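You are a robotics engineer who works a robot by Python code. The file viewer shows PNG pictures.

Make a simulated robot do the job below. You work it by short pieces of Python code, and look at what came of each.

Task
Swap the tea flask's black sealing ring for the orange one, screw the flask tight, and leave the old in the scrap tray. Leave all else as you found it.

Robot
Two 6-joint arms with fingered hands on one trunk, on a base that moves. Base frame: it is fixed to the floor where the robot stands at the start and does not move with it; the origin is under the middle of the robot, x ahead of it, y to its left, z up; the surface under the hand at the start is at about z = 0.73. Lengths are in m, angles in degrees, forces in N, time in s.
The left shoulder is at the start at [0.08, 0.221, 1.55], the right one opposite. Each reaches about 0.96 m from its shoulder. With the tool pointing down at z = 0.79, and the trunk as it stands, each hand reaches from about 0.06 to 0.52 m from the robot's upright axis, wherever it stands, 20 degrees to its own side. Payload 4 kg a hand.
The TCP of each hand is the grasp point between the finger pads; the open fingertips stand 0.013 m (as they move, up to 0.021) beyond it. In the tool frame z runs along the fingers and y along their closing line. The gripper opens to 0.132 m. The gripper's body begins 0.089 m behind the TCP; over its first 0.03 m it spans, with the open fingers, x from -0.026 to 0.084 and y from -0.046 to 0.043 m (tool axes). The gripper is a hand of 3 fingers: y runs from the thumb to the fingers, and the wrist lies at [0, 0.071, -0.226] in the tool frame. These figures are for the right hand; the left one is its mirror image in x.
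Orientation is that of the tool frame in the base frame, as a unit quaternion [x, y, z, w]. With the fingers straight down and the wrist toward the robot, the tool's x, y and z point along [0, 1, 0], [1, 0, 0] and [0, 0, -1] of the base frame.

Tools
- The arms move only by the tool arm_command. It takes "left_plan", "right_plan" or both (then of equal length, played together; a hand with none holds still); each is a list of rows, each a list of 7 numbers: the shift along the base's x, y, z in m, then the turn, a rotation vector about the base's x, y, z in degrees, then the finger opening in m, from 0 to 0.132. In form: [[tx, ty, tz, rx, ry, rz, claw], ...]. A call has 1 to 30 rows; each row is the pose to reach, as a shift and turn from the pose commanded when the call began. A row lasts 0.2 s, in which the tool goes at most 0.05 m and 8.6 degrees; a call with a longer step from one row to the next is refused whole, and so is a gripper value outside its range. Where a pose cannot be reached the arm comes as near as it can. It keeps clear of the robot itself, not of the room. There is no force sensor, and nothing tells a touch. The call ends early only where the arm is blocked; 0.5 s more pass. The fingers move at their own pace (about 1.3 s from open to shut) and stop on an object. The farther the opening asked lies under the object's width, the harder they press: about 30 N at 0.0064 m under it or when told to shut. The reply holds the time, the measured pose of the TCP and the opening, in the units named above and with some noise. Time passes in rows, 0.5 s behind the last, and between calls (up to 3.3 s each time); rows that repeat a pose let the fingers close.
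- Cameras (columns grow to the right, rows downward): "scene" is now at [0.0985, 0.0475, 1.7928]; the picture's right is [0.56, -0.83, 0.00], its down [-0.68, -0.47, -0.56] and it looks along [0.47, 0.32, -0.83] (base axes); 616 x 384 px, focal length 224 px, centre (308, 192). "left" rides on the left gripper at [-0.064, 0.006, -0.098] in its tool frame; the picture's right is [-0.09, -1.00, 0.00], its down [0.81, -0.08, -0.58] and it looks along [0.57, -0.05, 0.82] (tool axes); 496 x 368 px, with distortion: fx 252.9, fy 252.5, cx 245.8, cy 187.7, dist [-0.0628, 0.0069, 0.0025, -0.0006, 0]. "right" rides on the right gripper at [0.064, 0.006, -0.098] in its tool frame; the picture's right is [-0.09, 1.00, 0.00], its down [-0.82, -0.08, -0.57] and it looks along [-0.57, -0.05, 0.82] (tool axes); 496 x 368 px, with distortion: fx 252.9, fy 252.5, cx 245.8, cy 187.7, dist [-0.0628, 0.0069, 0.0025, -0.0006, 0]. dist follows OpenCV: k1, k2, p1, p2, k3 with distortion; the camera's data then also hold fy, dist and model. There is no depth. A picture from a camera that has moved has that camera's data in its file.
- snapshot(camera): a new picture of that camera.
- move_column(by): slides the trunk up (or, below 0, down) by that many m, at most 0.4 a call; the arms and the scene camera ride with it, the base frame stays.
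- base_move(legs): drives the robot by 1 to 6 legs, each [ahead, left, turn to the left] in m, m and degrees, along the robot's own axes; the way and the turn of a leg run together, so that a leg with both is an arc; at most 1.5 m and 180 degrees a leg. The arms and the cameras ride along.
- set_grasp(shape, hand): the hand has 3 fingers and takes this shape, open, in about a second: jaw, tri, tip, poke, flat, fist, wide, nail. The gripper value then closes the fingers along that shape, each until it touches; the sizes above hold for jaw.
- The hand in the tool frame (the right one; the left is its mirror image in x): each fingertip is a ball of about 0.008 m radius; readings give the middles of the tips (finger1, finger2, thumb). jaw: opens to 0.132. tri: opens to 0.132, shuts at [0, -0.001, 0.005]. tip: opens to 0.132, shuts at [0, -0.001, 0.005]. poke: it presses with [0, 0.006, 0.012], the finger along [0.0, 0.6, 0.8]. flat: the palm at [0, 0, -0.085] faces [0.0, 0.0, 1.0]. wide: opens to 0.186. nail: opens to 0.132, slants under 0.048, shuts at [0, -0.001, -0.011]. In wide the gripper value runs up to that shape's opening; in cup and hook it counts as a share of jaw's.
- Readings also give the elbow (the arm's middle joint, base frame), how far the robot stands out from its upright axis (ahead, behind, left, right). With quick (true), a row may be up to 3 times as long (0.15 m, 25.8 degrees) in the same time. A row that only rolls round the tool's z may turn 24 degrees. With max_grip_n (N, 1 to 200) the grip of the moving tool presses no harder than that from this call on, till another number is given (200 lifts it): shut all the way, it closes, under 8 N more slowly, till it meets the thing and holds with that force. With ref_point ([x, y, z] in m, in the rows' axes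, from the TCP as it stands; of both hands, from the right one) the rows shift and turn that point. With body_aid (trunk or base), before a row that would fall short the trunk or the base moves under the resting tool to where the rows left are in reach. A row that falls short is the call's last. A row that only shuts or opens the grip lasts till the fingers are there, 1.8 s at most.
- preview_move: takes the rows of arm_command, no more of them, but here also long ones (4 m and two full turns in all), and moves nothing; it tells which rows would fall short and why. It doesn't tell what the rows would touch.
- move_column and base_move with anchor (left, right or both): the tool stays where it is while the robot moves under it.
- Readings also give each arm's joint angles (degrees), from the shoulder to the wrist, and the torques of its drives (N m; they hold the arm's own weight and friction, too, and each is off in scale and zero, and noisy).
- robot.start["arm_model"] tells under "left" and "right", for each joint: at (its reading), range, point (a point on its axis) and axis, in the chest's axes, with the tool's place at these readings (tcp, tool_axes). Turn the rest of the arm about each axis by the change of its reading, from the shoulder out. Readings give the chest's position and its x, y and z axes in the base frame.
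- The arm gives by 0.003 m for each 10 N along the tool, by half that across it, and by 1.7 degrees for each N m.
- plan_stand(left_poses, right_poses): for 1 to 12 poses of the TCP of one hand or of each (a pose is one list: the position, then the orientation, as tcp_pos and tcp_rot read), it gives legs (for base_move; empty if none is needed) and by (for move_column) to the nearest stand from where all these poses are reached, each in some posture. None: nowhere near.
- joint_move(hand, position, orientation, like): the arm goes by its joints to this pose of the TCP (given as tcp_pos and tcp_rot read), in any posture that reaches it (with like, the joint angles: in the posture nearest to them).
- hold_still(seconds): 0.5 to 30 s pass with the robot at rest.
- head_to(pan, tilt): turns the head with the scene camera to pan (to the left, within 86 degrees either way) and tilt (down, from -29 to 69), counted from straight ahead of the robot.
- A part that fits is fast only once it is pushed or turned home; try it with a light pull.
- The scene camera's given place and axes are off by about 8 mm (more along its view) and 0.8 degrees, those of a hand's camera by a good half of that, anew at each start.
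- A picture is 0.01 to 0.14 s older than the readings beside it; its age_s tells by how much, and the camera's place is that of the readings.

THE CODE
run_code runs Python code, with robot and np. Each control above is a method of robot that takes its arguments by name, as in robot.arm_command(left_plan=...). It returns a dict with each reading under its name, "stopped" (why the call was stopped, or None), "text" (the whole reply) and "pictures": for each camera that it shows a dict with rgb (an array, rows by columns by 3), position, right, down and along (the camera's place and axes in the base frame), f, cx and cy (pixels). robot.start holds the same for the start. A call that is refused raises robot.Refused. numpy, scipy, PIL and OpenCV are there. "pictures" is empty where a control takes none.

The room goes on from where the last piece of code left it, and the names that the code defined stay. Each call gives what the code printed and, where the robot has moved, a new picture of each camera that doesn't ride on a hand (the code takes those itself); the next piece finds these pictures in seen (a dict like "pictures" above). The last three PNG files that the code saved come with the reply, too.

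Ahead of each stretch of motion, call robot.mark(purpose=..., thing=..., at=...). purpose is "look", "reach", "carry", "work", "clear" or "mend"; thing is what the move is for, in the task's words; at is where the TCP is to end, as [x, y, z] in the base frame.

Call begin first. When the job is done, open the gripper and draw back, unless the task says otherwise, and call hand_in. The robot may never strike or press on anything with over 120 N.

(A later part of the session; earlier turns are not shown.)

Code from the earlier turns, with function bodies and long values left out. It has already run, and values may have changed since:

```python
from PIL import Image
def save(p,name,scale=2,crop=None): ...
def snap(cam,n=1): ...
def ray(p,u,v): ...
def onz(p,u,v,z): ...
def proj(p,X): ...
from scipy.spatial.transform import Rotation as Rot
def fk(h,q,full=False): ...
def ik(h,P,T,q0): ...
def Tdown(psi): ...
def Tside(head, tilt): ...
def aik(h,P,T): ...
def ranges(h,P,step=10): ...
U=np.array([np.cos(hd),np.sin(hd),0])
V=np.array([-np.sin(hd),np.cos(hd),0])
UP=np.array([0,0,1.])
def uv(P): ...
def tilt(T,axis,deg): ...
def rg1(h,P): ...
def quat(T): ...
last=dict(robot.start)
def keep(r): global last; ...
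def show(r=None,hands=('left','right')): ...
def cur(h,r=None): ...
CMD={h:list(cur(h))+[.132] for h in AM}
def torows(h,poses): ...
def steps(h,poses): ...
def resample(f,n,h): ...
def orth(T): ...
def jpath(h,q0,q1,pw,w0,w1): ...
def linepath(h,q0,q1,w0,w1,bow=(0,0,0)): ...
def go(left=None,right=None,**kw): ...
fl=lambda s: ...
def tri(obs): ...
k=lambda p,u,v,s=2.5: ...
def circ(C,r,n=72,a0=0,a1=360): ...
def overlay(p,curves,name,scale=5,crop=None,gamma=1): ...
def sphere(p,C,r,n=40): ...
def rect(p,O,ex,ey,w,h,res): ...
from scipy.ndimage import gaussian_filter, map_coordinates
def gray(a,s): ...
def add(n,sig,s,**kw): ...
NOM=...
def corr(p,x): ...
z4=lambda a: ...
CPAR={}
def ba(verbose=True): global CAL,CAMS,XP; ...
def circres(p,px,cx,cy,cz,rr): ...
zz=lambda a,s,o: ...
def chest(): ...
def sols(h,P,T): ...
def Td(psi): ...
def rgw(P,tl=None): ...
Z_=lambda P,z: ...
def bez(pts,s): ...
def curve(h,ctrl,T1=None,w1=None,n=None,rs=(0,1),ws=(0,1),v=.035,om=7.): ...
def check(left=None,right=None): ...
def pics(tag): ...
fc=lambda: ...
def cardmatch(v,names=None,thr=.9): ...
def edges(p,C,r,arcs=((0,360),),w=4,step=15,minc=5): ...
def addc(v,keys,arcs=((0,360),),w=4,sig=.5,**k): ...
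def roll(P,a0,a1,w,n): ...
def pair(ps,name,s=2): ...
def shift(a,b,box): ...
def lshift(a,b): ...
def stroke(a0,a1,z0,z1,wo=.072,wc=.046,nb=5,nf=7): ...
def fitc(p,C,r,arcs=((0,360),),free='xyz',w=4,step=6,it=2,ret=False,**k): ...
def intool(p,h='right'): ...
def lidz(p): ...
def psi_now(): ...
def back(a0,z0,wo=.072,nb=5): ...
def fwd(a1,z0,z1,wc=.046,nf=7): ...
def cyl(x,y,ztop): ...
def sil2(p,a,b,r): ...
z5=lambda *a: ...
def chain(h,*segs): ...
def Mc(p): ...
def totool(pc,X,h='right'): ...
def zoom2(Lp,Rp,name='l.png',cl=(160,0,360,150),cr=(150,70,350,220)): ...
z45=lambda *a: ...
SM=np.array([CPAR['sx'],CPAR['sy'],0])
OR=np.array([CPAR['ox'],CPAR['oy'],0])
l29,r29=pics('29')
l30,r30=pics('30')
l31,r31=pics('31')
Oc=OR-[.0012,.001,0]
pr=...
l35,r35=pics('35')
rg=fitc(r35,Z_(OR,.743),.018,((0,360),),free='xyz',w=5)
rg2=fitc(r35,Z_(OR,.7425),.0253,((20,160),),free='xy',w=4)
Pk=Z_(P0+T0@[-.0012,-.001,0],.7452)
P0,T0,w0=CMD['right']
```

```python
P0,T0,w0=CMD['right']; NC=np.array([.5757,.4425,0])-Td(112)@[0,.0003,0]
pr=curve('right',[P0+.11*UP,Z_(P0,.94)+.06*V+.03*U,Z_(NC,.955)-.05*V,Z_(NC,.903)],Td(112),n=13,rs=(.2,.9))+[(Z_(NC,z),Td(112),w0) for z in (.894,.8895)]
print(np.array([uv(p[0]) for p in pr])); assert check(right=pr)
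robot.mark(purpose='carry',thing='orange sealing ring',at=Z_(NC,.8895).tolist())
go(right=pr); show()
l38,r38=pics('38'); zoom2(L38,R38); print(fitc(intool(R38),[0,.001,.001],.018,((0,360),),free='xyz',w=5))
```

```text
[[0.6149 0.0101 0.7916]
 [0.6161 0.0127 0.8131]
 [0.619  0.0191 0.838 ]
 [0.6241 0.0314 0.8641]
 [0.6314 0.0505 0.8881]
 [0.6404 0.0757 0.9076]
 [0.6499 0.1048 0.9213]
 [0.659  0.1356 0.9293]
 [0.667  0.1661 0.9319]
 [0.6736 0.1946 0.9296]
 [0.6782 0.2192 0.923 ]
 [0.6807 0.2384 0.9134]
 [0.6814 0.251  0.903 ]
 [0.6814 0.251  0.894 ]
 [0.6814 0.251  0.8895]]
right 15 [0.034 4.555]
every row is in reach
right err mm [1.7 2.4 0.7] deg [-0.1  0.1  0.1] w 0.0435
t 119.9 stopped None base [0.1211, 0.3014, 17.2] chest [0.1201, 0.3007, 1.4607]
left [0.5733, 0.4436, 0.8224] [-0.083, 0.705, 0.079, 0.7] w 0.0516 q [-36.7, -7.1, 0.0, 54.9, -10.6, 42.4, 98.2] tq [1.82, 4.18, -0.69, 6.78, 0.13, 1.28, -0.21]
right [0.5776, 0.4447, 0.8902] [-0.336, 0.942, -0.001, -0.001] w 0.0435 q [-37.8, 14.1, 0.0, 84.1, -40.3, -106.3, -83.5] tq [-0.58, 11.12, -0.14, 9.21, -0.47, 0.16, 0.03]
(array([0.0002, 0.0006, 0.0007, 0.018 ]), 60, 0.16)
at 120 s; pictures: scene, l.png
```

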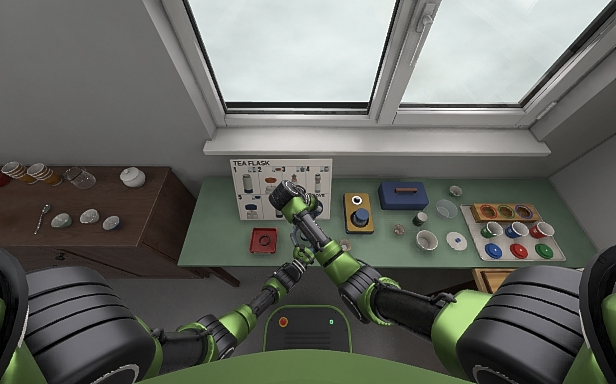

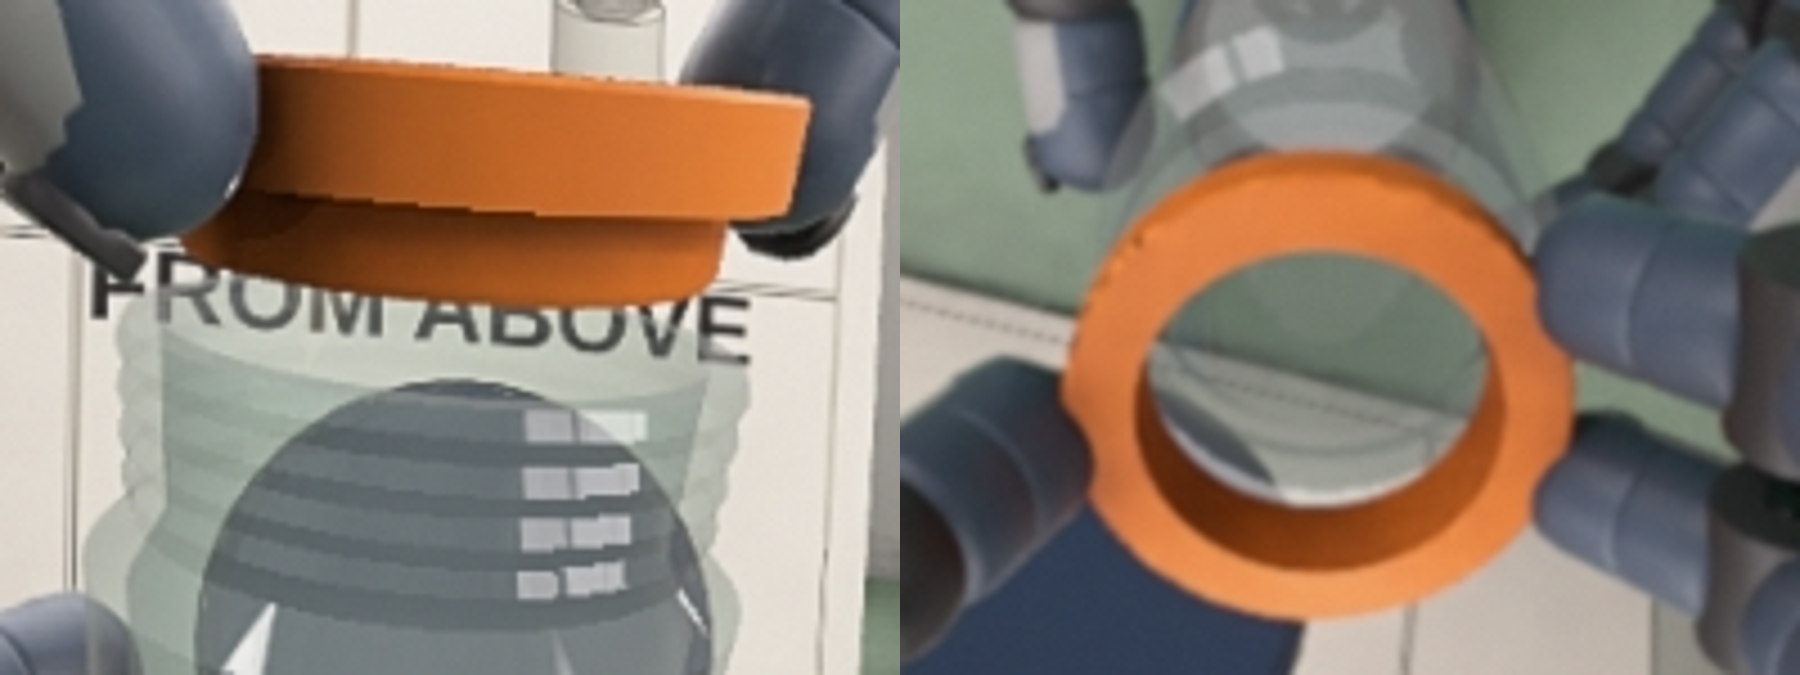

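```python
def edgex(p,u,v,w=3):
    """subpixel place of the strongest edge along a row, near (u,v) in picture pixels"""
    im=p['rgb'].astype(float); s=np.arange(-w-1,w+1.01,.1)
    pr=np.mean([np.stack([map_coordinates(im[...,k],[np.full_like(s,v+o),u+s+0*o],order=1) for k in range(3)],1) for o in (-.5,0,.5)],0)
    g=np.linalg.norm(gaussian_filter(pr,(6,0),order=(1,0),mode='nearest'),axis=1); j=g[10:-10].argmax()+10; return (u+s[j],v)
def width(p,cam,a,b,r,w=2):
    a,b=z45(a,b); a=edgex(p,*a,w); b=edgex(p,*b,w); C,t=sil2(cam,a,b,r); return uv(C),np.round([a[0],b[0]],2)
print('black flange',width(L30,l30,(123,265),(768,325),.0253))
print('black spigot',width(L30,l30,(177,362),(692,415),.0205))
print('neck inner 30',width(L32,l30,(162,380),(700,425),.0214),'38',width(L38,l30,(162,380),(700,425),.0214))
print('orange spigot',width(L38,l30,(183,238),(721,262),.0205,1.5))
for nm,p,pt in (('black',L30,(768,325)),('orange',L38,(802,160)),('orange sp',L38,(721,262)),('black sp',L30,(692,415))):
    d=ray(l30,*edgex(p,*z45(pt)[0])); print(nm,np.degrees(np.arctan2(d@V,d@U)))
# right camera: the body's boot and the card
print('boot',fitc(r38,[.577,.444,CPAR['zb']],CPAR['rb'],((215,325),),free='xy',w=3))
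P,T=cur('right'); t=corr(NOM['right'],CAL['right']); Xr=r38['position']+Mc(r38)@Mc(t).T@(np.array([.0002,.0006,.002])-t['position']); print('ring by right cam',uv(Xr))
save(L38,'l.png',9,(175,30,345,110))
```

```text
black flange (array([0.6841, 0.251 , 0.8735]), array([186.44, 330.18]))
black spigot (array([0.6802, 0.2515, 0.8669]), array([198.54, 313.69]))
neck inner 30 (array([0.6813, 0.2518, 0.8657]), array([195.31, 313.87])) 38 (array([0.6809, 0.2517, 0.8658]), array([195.51, 314.57]))
orange spigot (array([0.6824, 0.2513, 0.8765]), array([199.38, 319.53]))
black -22.401368481084038
orange -22.087819320551876
orange sp -19.717089503925976
black sp -20.042532612113288
boot (array([0.5748, 0.442 , 0.7611, 0.0289]), 18, 0.18)
ring by right cam [0.6819 0.2511 0.8871]
at 120 s; pictures: l.png
```

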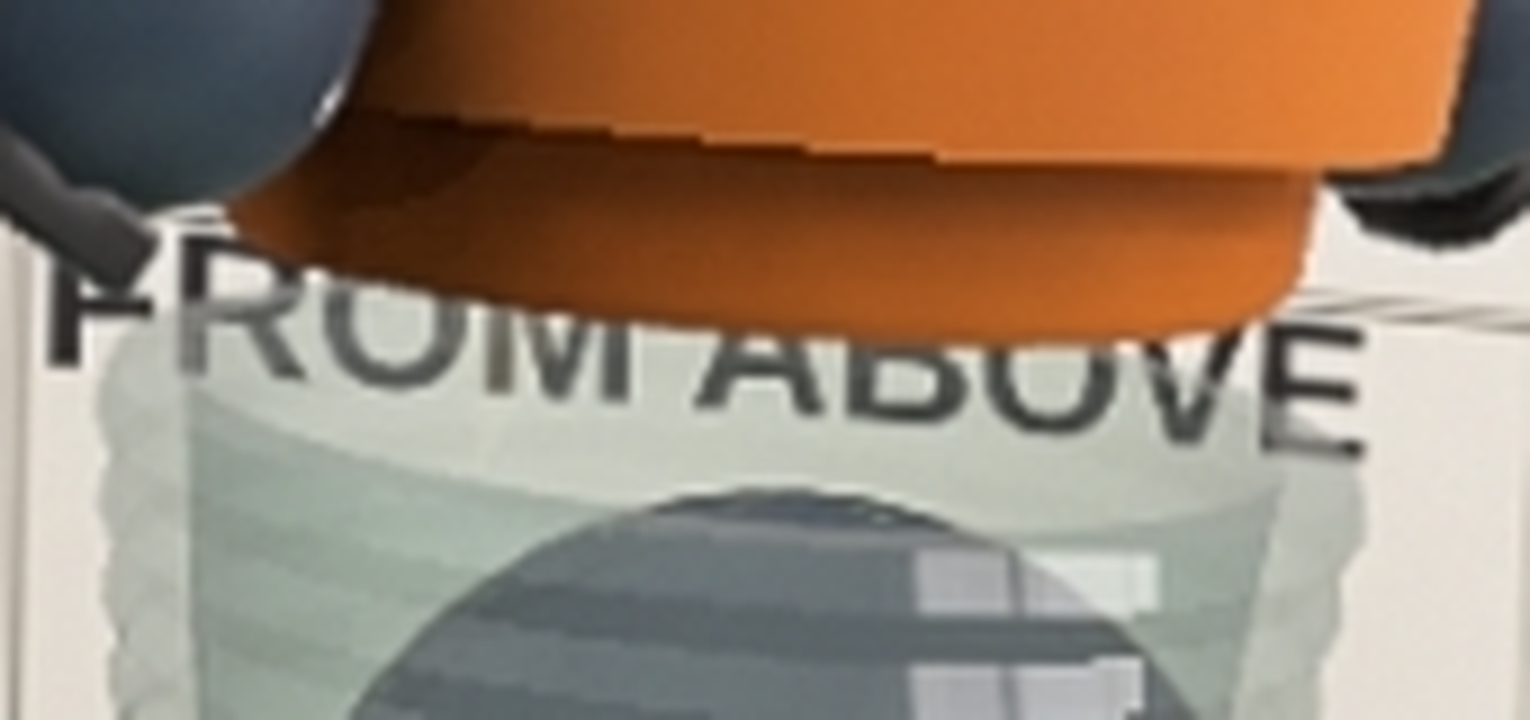

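```python
def enh(p,lo=60,hi=200):
    q=dict(p); q['rgb']=(np.clip((p['rgb'].astype(float)-lo)/(hi-lo),0,1)*255).astype(np.uint8); return q
qa=enh(intool(R38),80,180); dz=.8871-.8690+.002
cv=[circ([.0002,.0006,z],r,40) for z,r in ((dz,.0214),(dz,.0242),(dz+.0172,.0277))]
a=overlay(qa,cv,None,7,(180,60,310,200)); b=overlay(qa,[],None,7,(180,60,310,200)); Image.fromarray(np.hstack([a,b])).save('r.png')
```

```text
at 120 s; pictures: r.png
```

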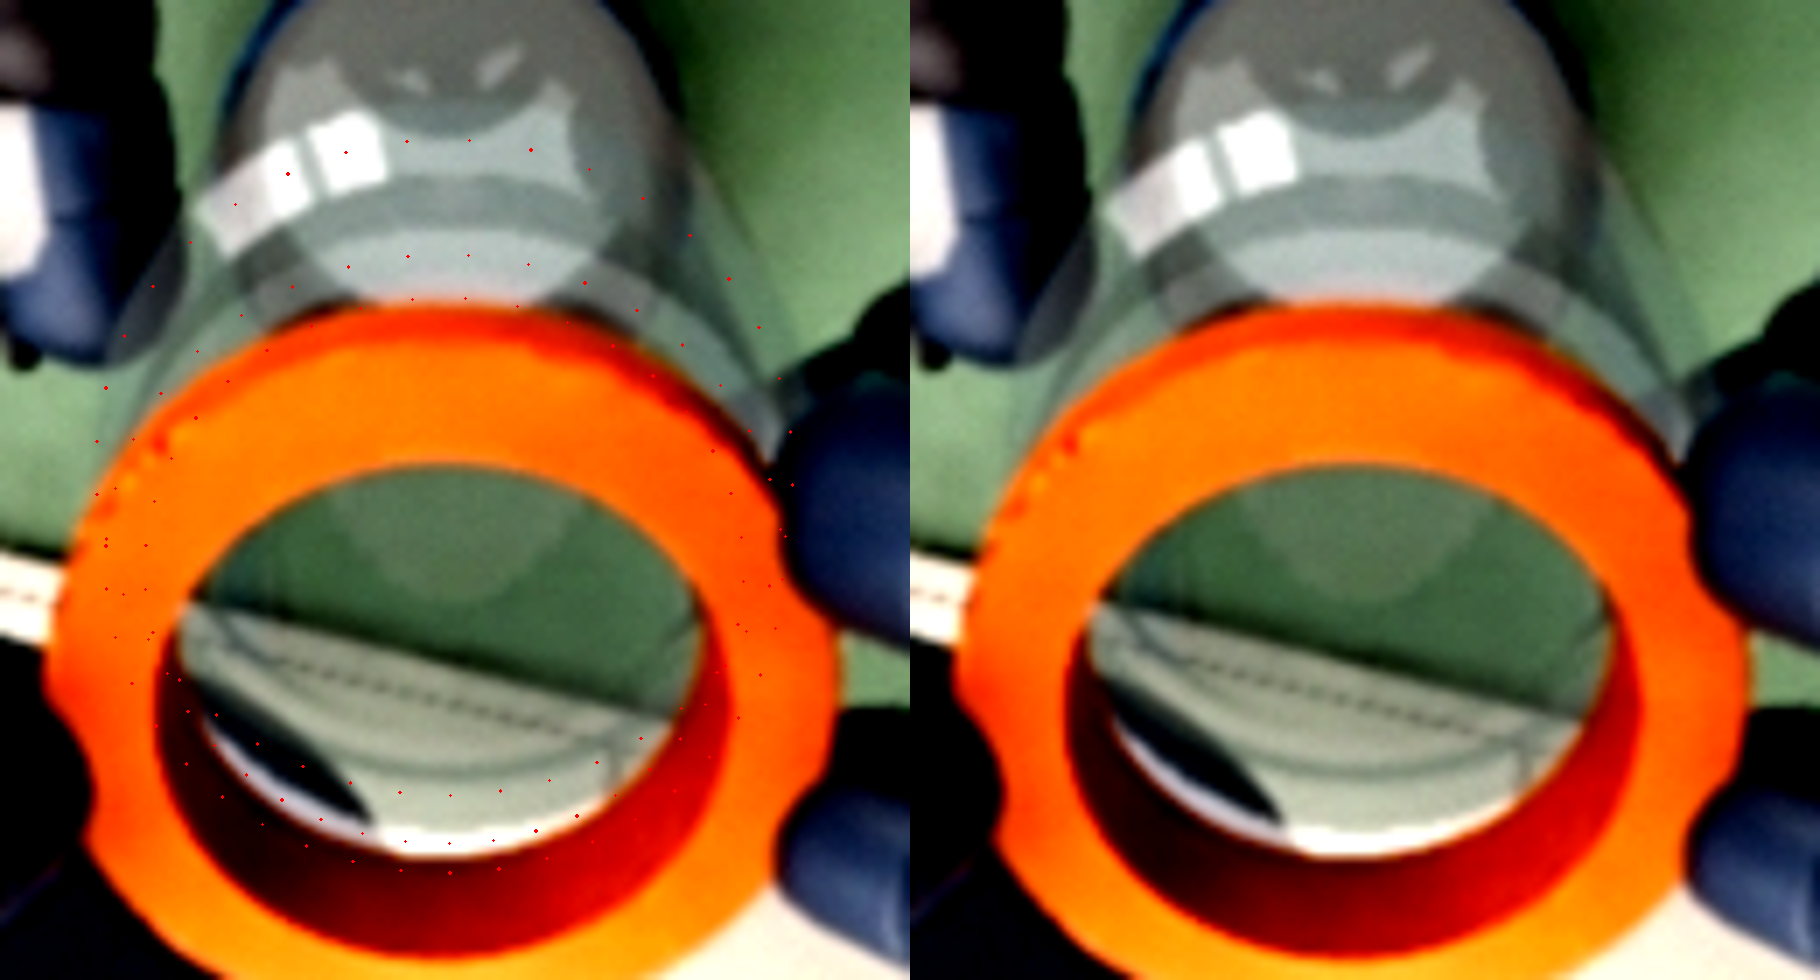

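```python
P0,T0,w0=CMD['right']; P1=P0-.0017*U-.005*UP
robot.mark(purpose='carry',thing='orange sealing ring',at=(P1-.005*UP).tolist())
go(right=[(P0-.0017*U-.002*UP,T0,w0),(P1,T0,w0)])
l39,r39=pics('39')
print('orange spigot',width(L39,l30,(176,300),(712,335),.0205,2))
qa=enh(intool(R39),80,180); dz=.0145
cv=[circ([.0002,.0006,z],r,40) for z,r in ((dz,.0214),(dz,.0242))]
a=overlay(qa,cv,None,6,(180,60,310,200)); b=Image.fromarray(L39['rgb'][0:140,170:350]).resize((1080,840),Image.BICUBIC); Image.fromarray(np.hstack([b,a])).save('r.png')
```

```text
right err mm [2.3 0.3 0.6] deg [-0.1  0.1  0.1] w 0.0435
orange spigot (array([0.6791, 0.2519, 0.8723]), array([196.72, 317.63]))
at 121 s; pictures: scene, r.png
```

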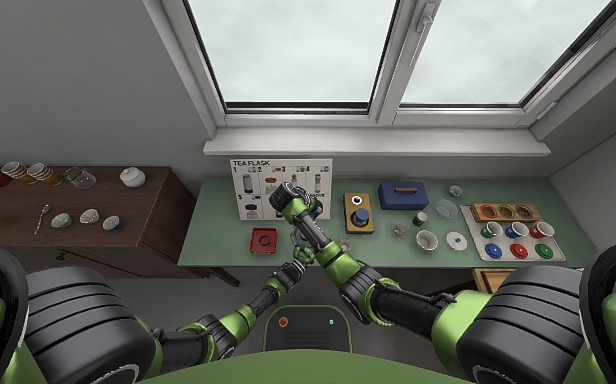

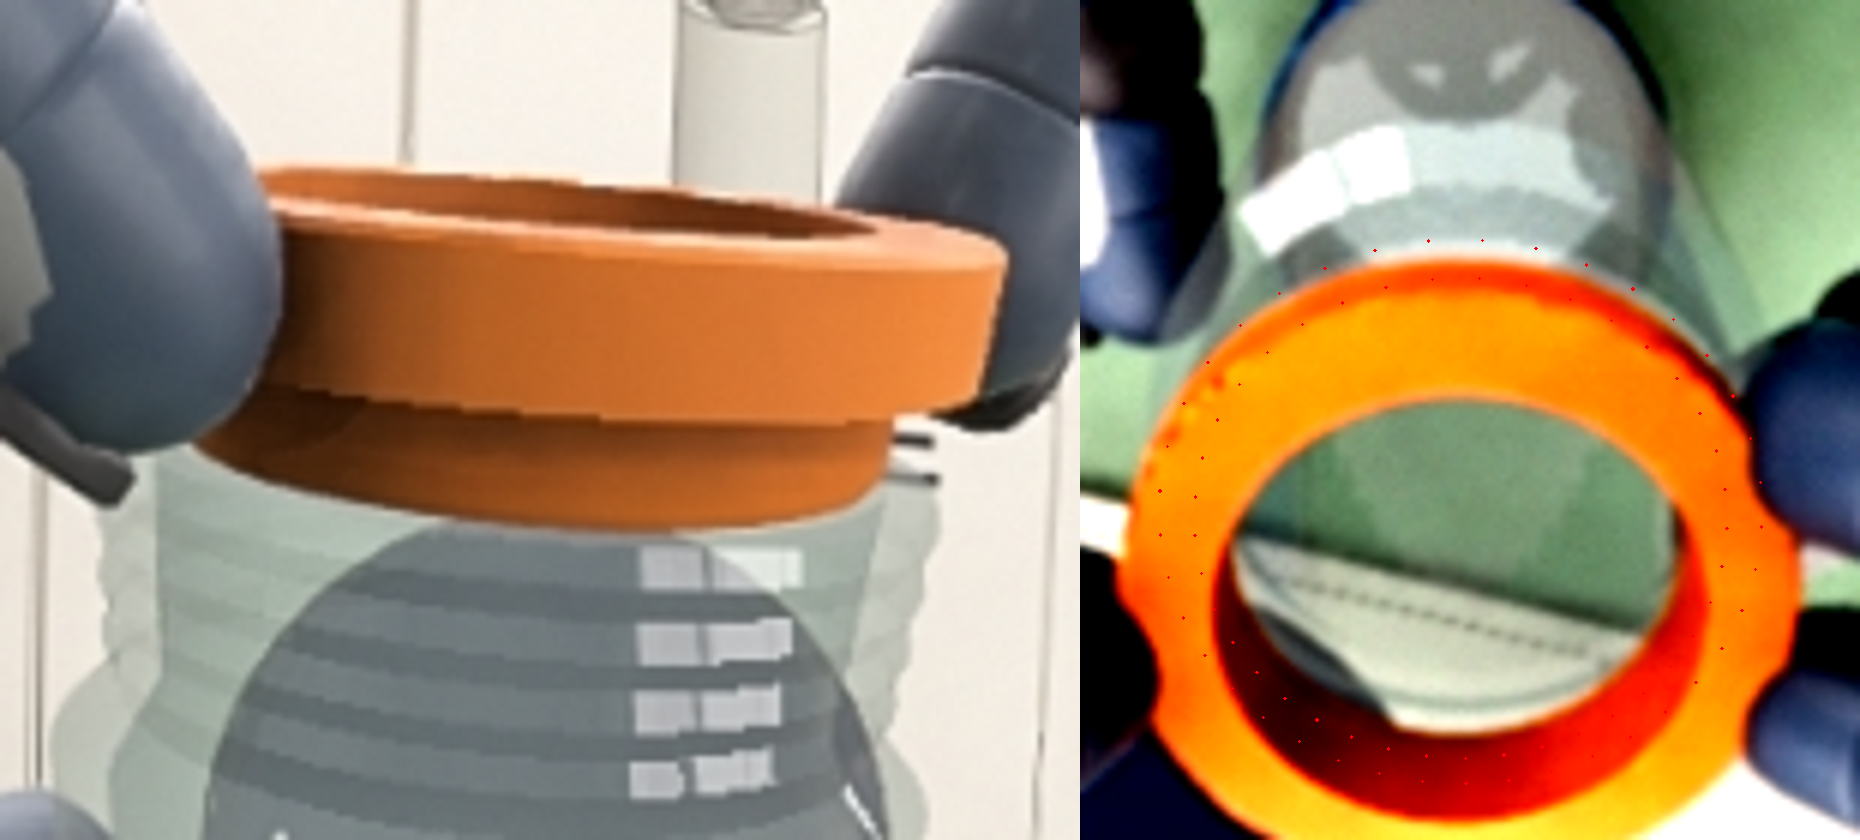

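```python
P0,T0,w0=CMD['right']; P1=P0+.0005*V
robot.mark(purpose='work',thing='orange sealing ring',at=(P1-.0072*UP).tolist())
go(right=[(P1-d*UP,T0,w0) for d in (.001,.004,.0072)]); show(hands=('right',))
l40,r40=pics('40'); zoom2(L40,R40); print(fitc(intool(R40),[0,.001,.001],.018,((0,360),),free='xyz',w=5))
```

```text
right err mm [0.3 1.  2.1] deg [-0.   0.1  0.1] w 0.0435
t 121.8 stopped None base [0.1212, 0.3014, 17.2] chest [0.1197, 0.3006, 1.4608]
right [0.5744, 0.4432, 0.8794] [-0.336, 0.942, 0.0, -0.001] w 0.0435 q [-38.0, 13.9, 0.0, 82.5, -39.9, -105.1, -82.0] tq [-0.5, 10.01, -0.25, 7.42, -0.22, 0.21, -0.02]
(array([ 0.0003,  0.0004, -0.0001,  0.018 ]), 60, 0.06)
at 122 s; pictures: scene, l.png
```

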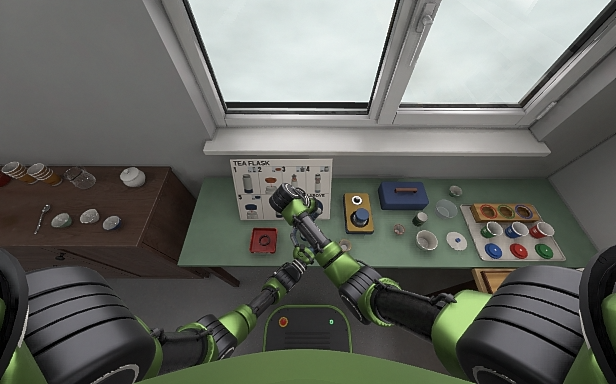

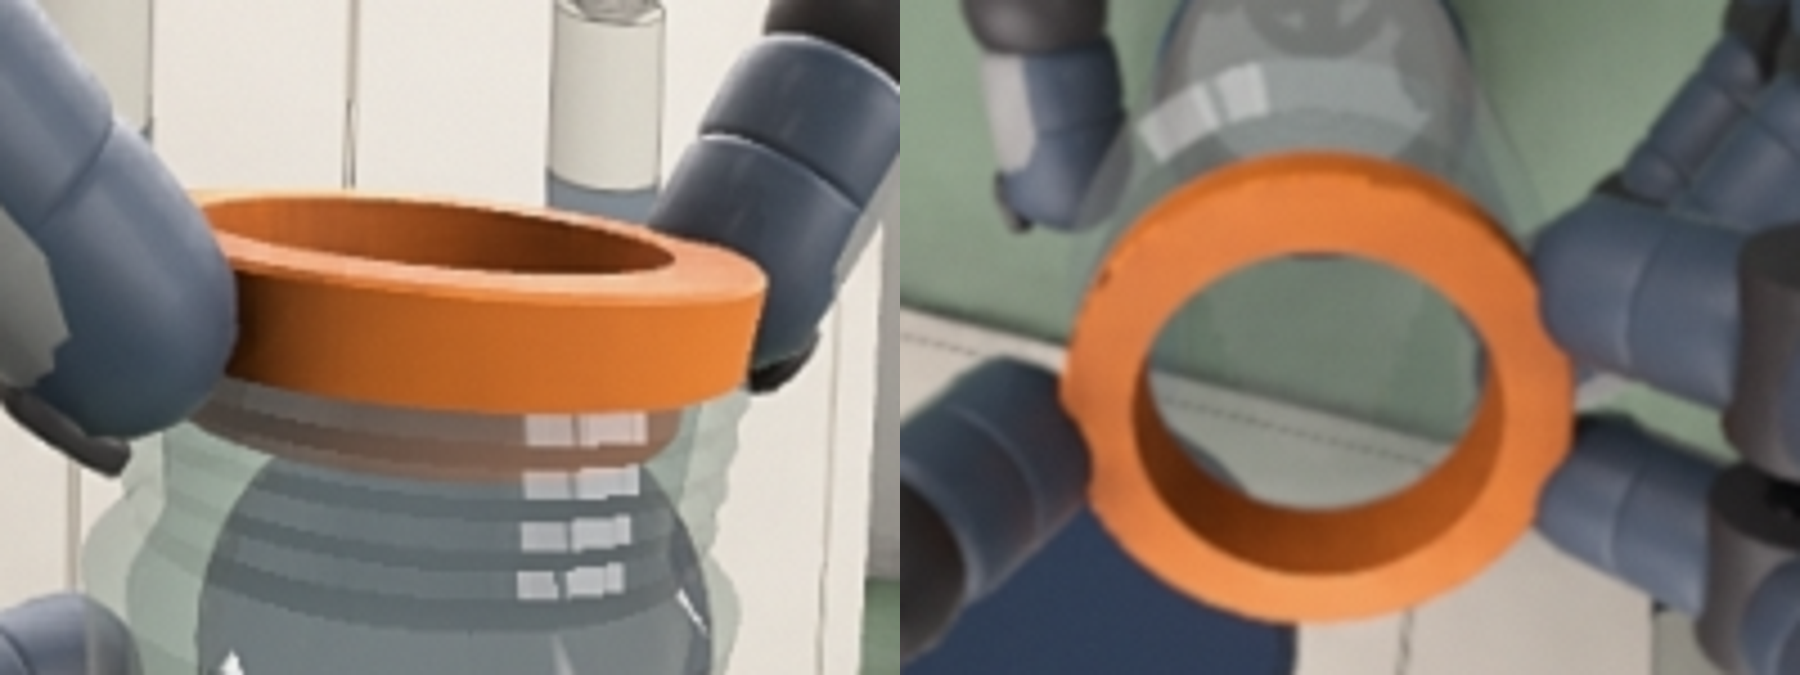

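```python
sf=fitc(r29,Z_(SM,.768),.0157,((-20,60),(110,200)),free='xyz',w=6,it=3); sf2=fitc(r29,sf[0][:3],.0236,((60,300),),free='xyz',w=4); print(sf,sf2)
RINGCMD=CMD['right'][0].copy()
P0,T0,w0=CMD['right']; P0=P0+.0012*UP
robot.mark(purpose='clear',thing='orange sealing ring',at=(P0+.025*UP).tolist())
go(right=[(P0,T0,.047),(P0,T0,.056),(P0+.002*UP,T0,.064),(P0+.012*UP,T0,.064),(P0+.026*UP,T0,.064)])
l41,r41=pics('41'); zoom2(L41,R41)
ST=sf2[0][:3].copy(); Ts=Td(125); Sk=Z_(ST,0)-Ts@[0,.0035,0]-[.0014,.0008,0]
pr=curve('right',[Z_(P0,.945)-.05*V,Z_(Sk,.94)-.09*U+.03*V,Z_(Sk,.90),Z_(Sk,.808)],Ts,.03,n=13,ws=(.1,.7)); print(np.array([uv(p[0]) for p in pr])); assert check(right=pr)
```

```text
(array([0.8003, 0.259 , 0.7708, 0.0157]), 28, 0.07) (array([0.8   , 0.2586, 0.7719, 0.0236]), 39, 0.08)
right err mm [ 1.8  0.5 -0.2] deg [-0.1  0.1  0.1] w 0.0634
[[0.6812 0.2368 0.9134]
 [0.6864 0.216  0.921 ]
 [0.6952 0.1906 0.9264]
 [0.7075 0.1625 0.9291]
 [0.723  0.1328 0.9291]
 [0.7413 0.1033 0.9258]
 [0.7616 0.0752 0.9189]
 [0.7832 0.0502 0.9076]
 [0.8043 0.03   0.8914]
 [0.8223 0.0162 0.8705]
 [0.8343 0.0089 0.8472]
 [0.8398 0.0062 0.8252]
 [0.8411 0.0058 0.808 ]]
right 13 [0.035 1.218]
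every row is in reach
at 124 s; pictures: scene, l.png
```

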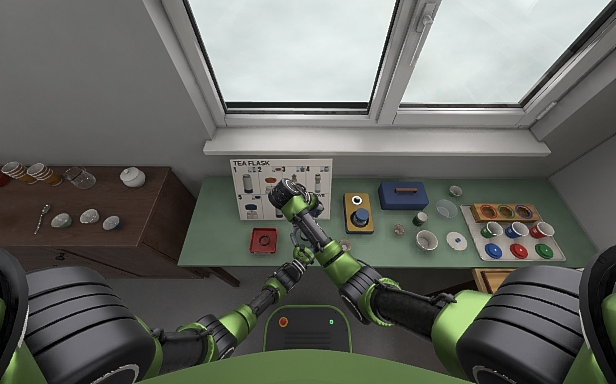

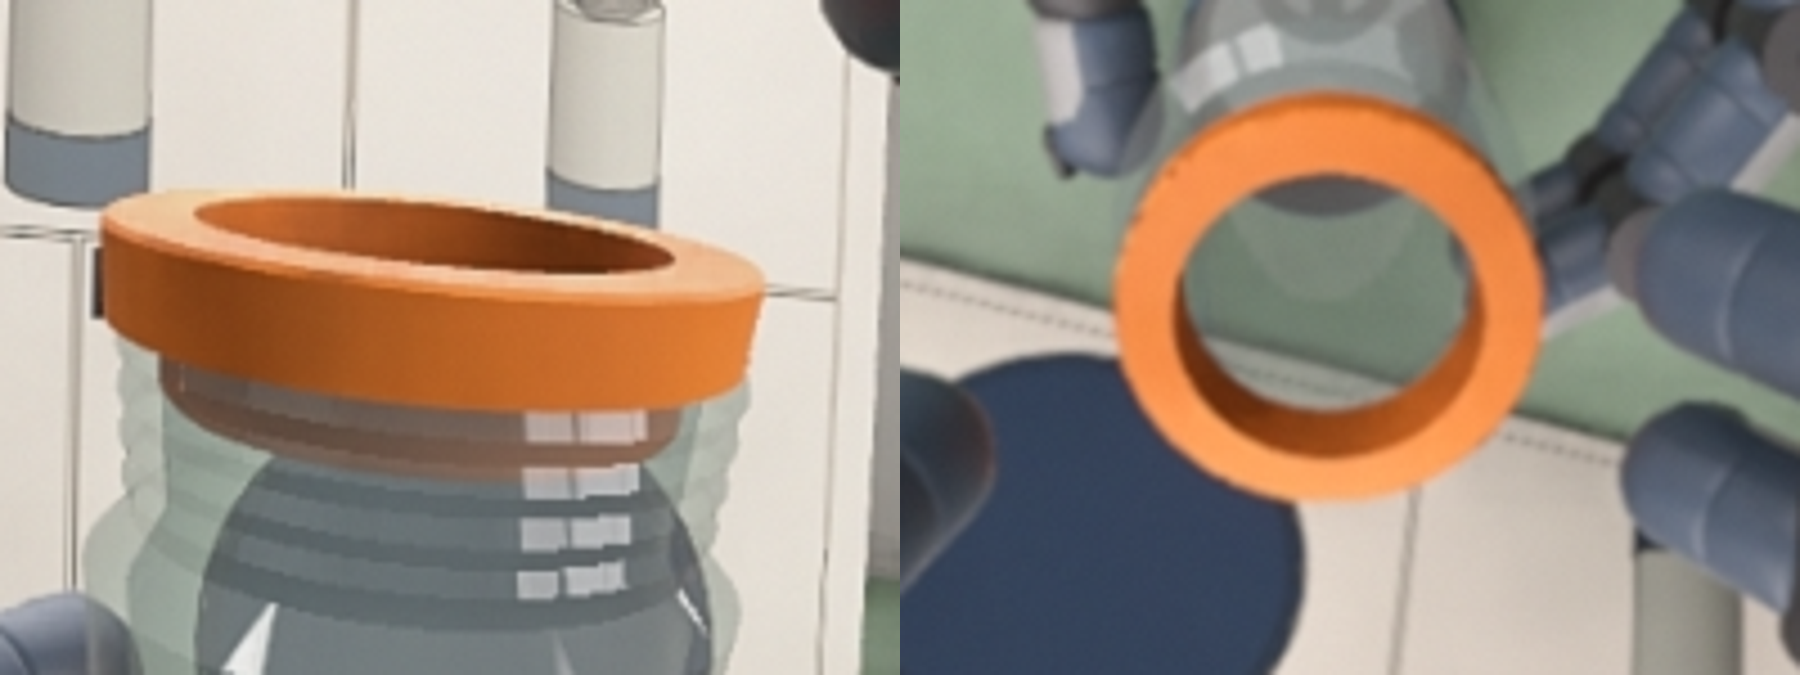

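```python
robot.mark(purpose='reach',thing='tea flask strainer',at=Z_(Sk,.788).tolist())
go(right=pr); show(hands=('right',))
l42,r42=pics('42'); q=intool(R42)
s1=fitc(q,[0,.0035,.037],.0157,((-20,60),(110,200)),free='xyz',w=6,it=3); s2=fitc(q,s1[0][:3],.0236,((60,290),),free='xyz',w=4); print(s1,s2)
q21=intool(R21); print('ref R21',fitc(q21,[0,0,.044],.0157,((-20,60),(110,200)),free='xyz',w=6,it=3))
overlay(q,[circ(s1[0][:3],.0157,40),circ(s2[0][:3],.0236,40)],'r.png',7,(180,70,310,190))
```

```text
right err mm [ 1.6  1.8 -1.6] deg [ 0.2  0.2 -0.1] w 0.0307
t 127.2 stopped None base [0.1211, 0.3014, 17.2] chest [0.121, 0.2995, 1.4595]
right [0.8029, 0.2574, 0.8064] [-0.439, 0.898, 0.002, -0.001] w 0.0307 q [-4.1, 24.7, 0.0, 54.9, -38.4, -62.3, -107.8] tq [-0.51, 13.17, -0.33, 9.63, -0.54, 0.36, 0.03]
(array([-0.0015,  0.003 ,  0.0414,  0.0157]), 28, 0.35) (array([0.0008, 0.0035, 0.0368, 0.0236]), 38, 0.08)
ref R21 (array([-0.0003,  0.    ,  0.044 ,  0.0157]), 29, 0.03)
at 127 s; pictures: scene, r.png
```

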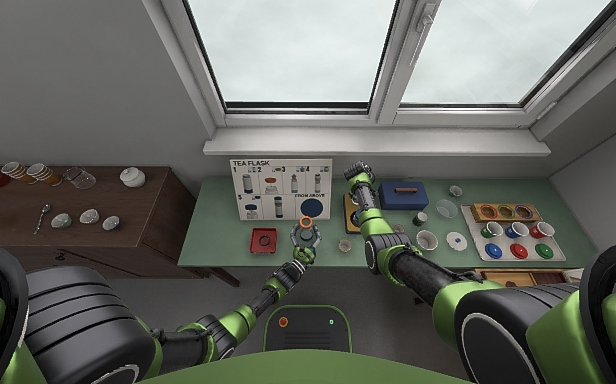

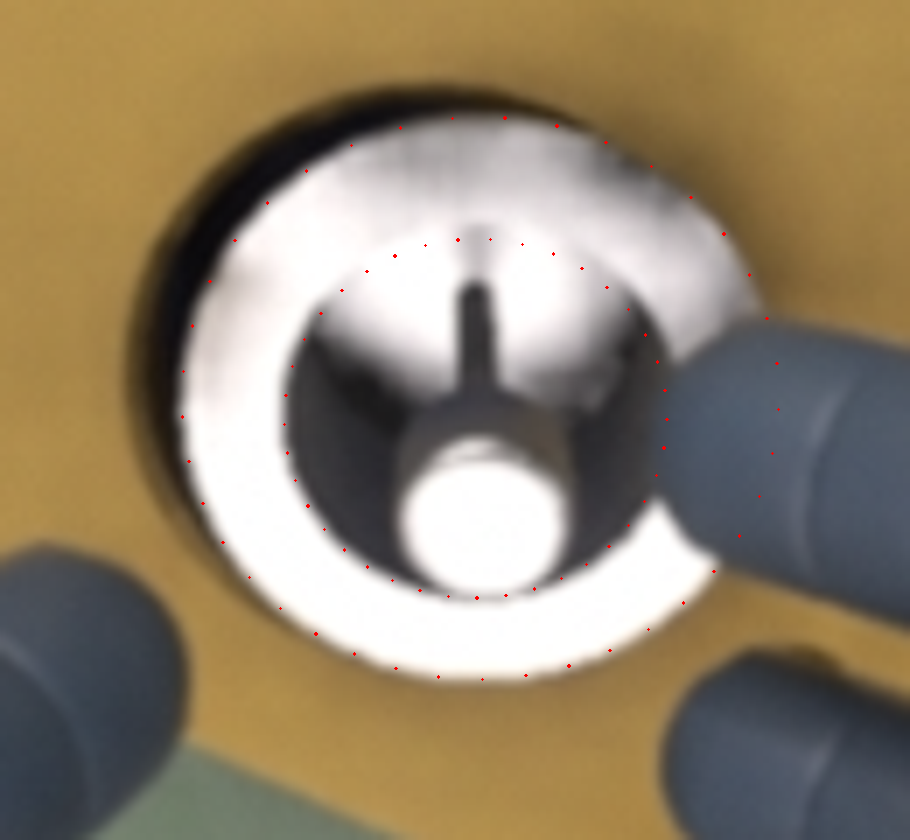

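```python
P0,T0,_=CMD['right']; Pk=P0+T0@[.0002,-.0003,.0205]
go(right=[(P0+(Pk-P0)*s,T0,w) for s,w in ((.35,.029),(.75,.028),(1,.024),(1,.016),(1,.008),(1,0.),(1,0.))],max_grip_n=12); print(last['right_fingertips'])
l43,r43=pics('43')
P0=CMD['right'][0]; Nk=Z_(RINGCMD,0)-Ts@[0,.001,0]
pr=[(P0+d*UP,Ts,0.) for d in (.005,.018,.04)]
keep_=CMD['right']; CMD['right']=list(pr[-1]); pr+=curve('right',[Z_(P0,.91),Z_(P0,.96)-.1*U+.05*V,Z_(Nk,.975)-.05*V,Z_(Nk,.94)],Ts,n=12); CMD['right']=keep_
pr+=[(Z_(Nk,.932),Ts,0.)]
print(np.array([uv(p[0]) for p in pr])); assert check(right=pr)
zoom2(R28,R43,cl=(150,70,350,220))
```

```text
right err mm [ 1.7  0.1 -0.7] deg [ 0.1  0.1 -0.1] w 0.0068
[[0.0124, 0.0081, 0.0037], [-0.0119, 0.0084, 0.004], [0.0001, -0.0081, 0.0028]]
[[0.8411 0.0054 0.7925]
 [0.8411 0.0054 0.8055]
 [0.8411 0.0054 0.8275]
 [0.8392 0.0064 0.846 ]
 [0.8312 0.0114 0.8691]
 [0.8161 0.0225 0.8925]
 [0.7961 0.0401 0.9132]
 [0.7738 0.0633 0.93  ]
 [0.7515 0.0908 0.9426]
 [0.7308 0.1209 0.9513]
 [0.7128 0.1521 0.9561]
 [0.6983 0.1826 0.957 ]
 [0.688  0.2107 0.9544]
 [0.682  0.2341 0.9484]
 [0.6802 0.2507 0.94  ]
 [0.6802 0.2507 0.932 ]]
right 16 [0.038 0.   ]
every row is in reach
at 130 s; pictures: scene, l.png
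```

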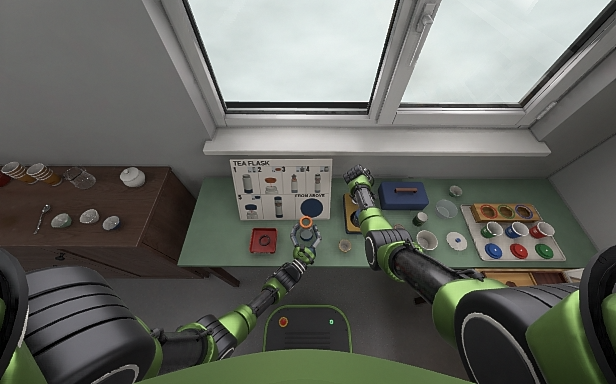

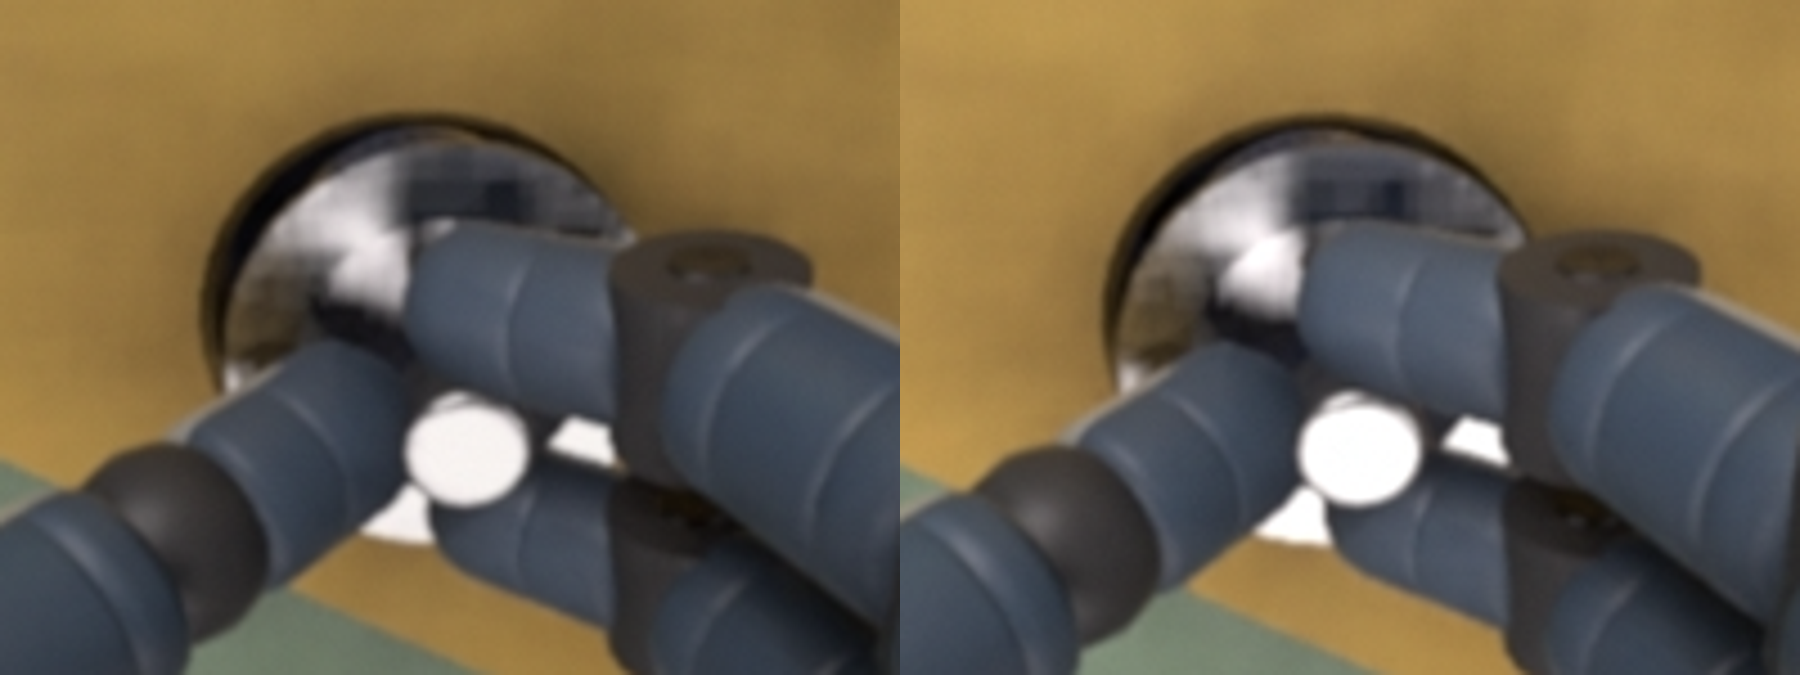

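```python
robot.mark(purpose='carry',thing='tea flask strainer',at=Z_(Nk,.932).tolist())
go(right=pr); show()
l44,r44=pics('44'); zoom2(L44,R44)
print('orange flange',width(L41,l30,(103,270),(757,330),.0253))
print('foot earlier',width(L27,l30,(231,60),(700,90),.0168))
```

```text
right err mm [-0.4  1.1  0.2] deg [ 0.1  0.1 -0.1] w 0.0063
t 134.2 stopped None base [0.1211, 0.3014, 17.2] chest [0.1209, 0.2994, 1.4593]
left [0.5739, 0.4435, 0.8222] [-0.083, 0.705, 0.079, 0.7] w 0.0512 q [-36.7, -7.1, 0.0, 54.9, -10.7, 42.4, 98.2] tq [1.76, 4.48, -1.12, 7.37, -0.02, 1.22, -0.13]
right [0.5745, 0.4427, 0.9322] [-0.439, 0.898, 0.001, 0.0] w 0.0063 q [-38.4, 11.9, 0.0, 94.1, -41.4, -104.2, -98.0] tq [-1.04, 9.8, -0.35, 9.66, -0.49, 0.34, -0.02]
orange flange (array([0.682 , 0.2527, 0.8734]), array([180.5 , 327.33]))
foot earlier (array([0.6836, 0.2514, 0.8878]), array([210.74, 314.07]))
at 134 s; pictures: scene, l.png
```

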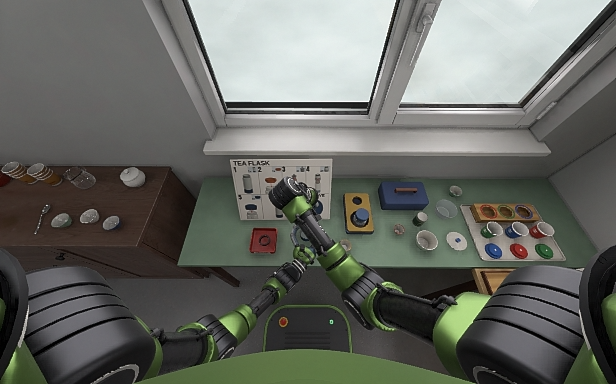

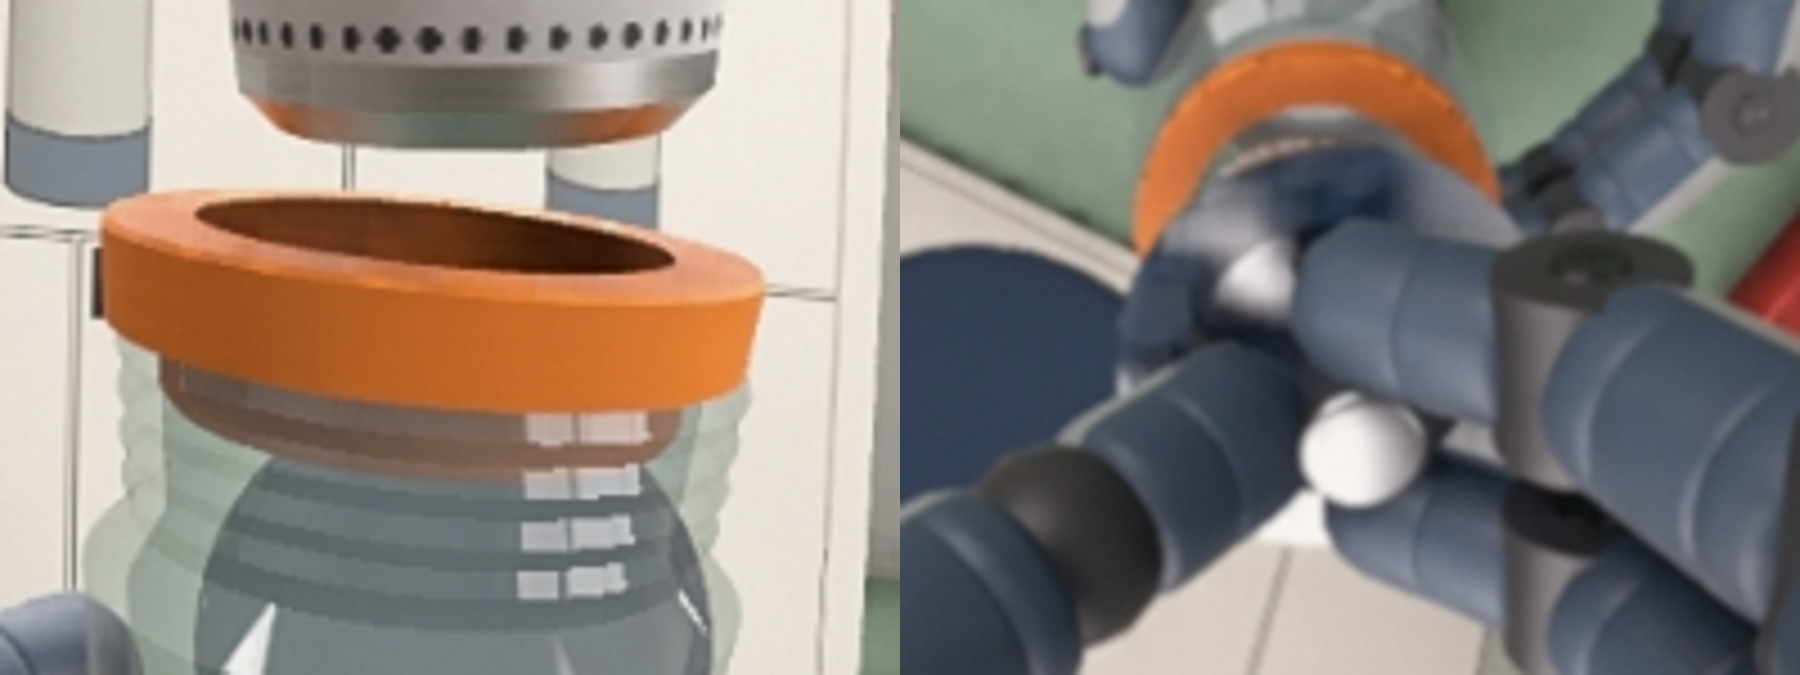

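```python
fo=width(L44,l30,(236,70),(718,62),.0168); print('foot',fo)
C,t=sil2(l30,*z45((238,92),(716,85)),.0168); print('foot corner',uv(C),t)
# ring's hole seen by the right camera, in the tool frame
q=intool(R44); rr=fitc(q,[0,0,.056],.0253,((185,345),),free='xy',w=5); rr2=fitc(q,[0,0,.056],.018,((215,325),),free='xy',w=4); print(rr,rr2)
fl=fitc(q,[0,.002,.019],.0236,((150,200),(235,325)),free='xy',w=5); print('flange',fl)
kt=onz(q,*zz([(1362-900,451)],4.5,(150,70))[0],-.0005); print('knob top',kt)
overlay(q,[circ(rr[0][:3],.0253,40),circ(fl[0][:3],.0236,40)],'r.png',7,(180,70,310,200))
```

```text
foot (array([0.6813, 0.2509, 0.8884]), array([211.86, 318.97]))
foot corner [0.6813 0.2507 0.887 ] -5.891045445827627
(array([-0.001 ,  0.0001,  0.056 ,  0.0253]), 25, 0.29) (array([-0.0016,  0.0002,  0.056 ,  0.018 ]), 17, 0.18)
flange (array([-0.0013,  0.0022,  0.019 ,  0.0236]), 16, 0.63)
knob top [-0.0025  0.0044 -0.0005]
at 134 s; pictures: r.png
```

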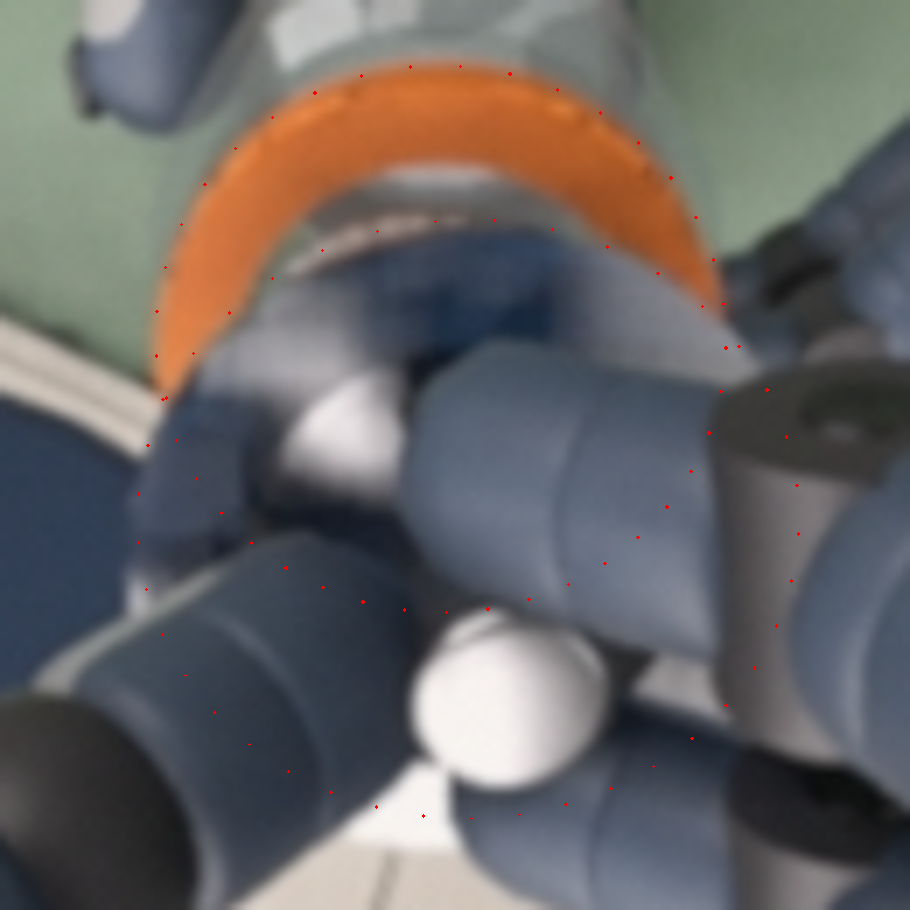

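```python
P0,T0,_=CMD['right']; ft=np.array([.0006,-.001,.047]); a=-.031*U+.103*V+UP; a/=np.linalg.norm(a); rv=np.cross(a,UP)
foot0=P0+T0@ft; foot1=foot0+.0007*U+.0018*V
def fp(s,dz):
    T=Rot.from_rotvec(rv*s).as_matrix()@T0; return (foot0+(foot1-foot0)*s-dz*UP-T@ft,T,0.)
pr=[fp(.4,.001),fp(.85,.003),fp(1,.005),fp(1,.010),fp(1,.016)]; assert check(right=pr)
robot.mark(purpose='carry',thing='tea flask strainer',at=fp(1,.0355)[0].tolist())
go(right=pr); l45,r45=pics('45'); zoom2(L45,R45)
```

```text
right 5 [0.006 2.757]
every row is in reach
right err mm [-0.7  1.7  2.1] deg [ 0.2  0.2 -0. ] w 0.0068
at 136 s; pictures: scene, l.png
```

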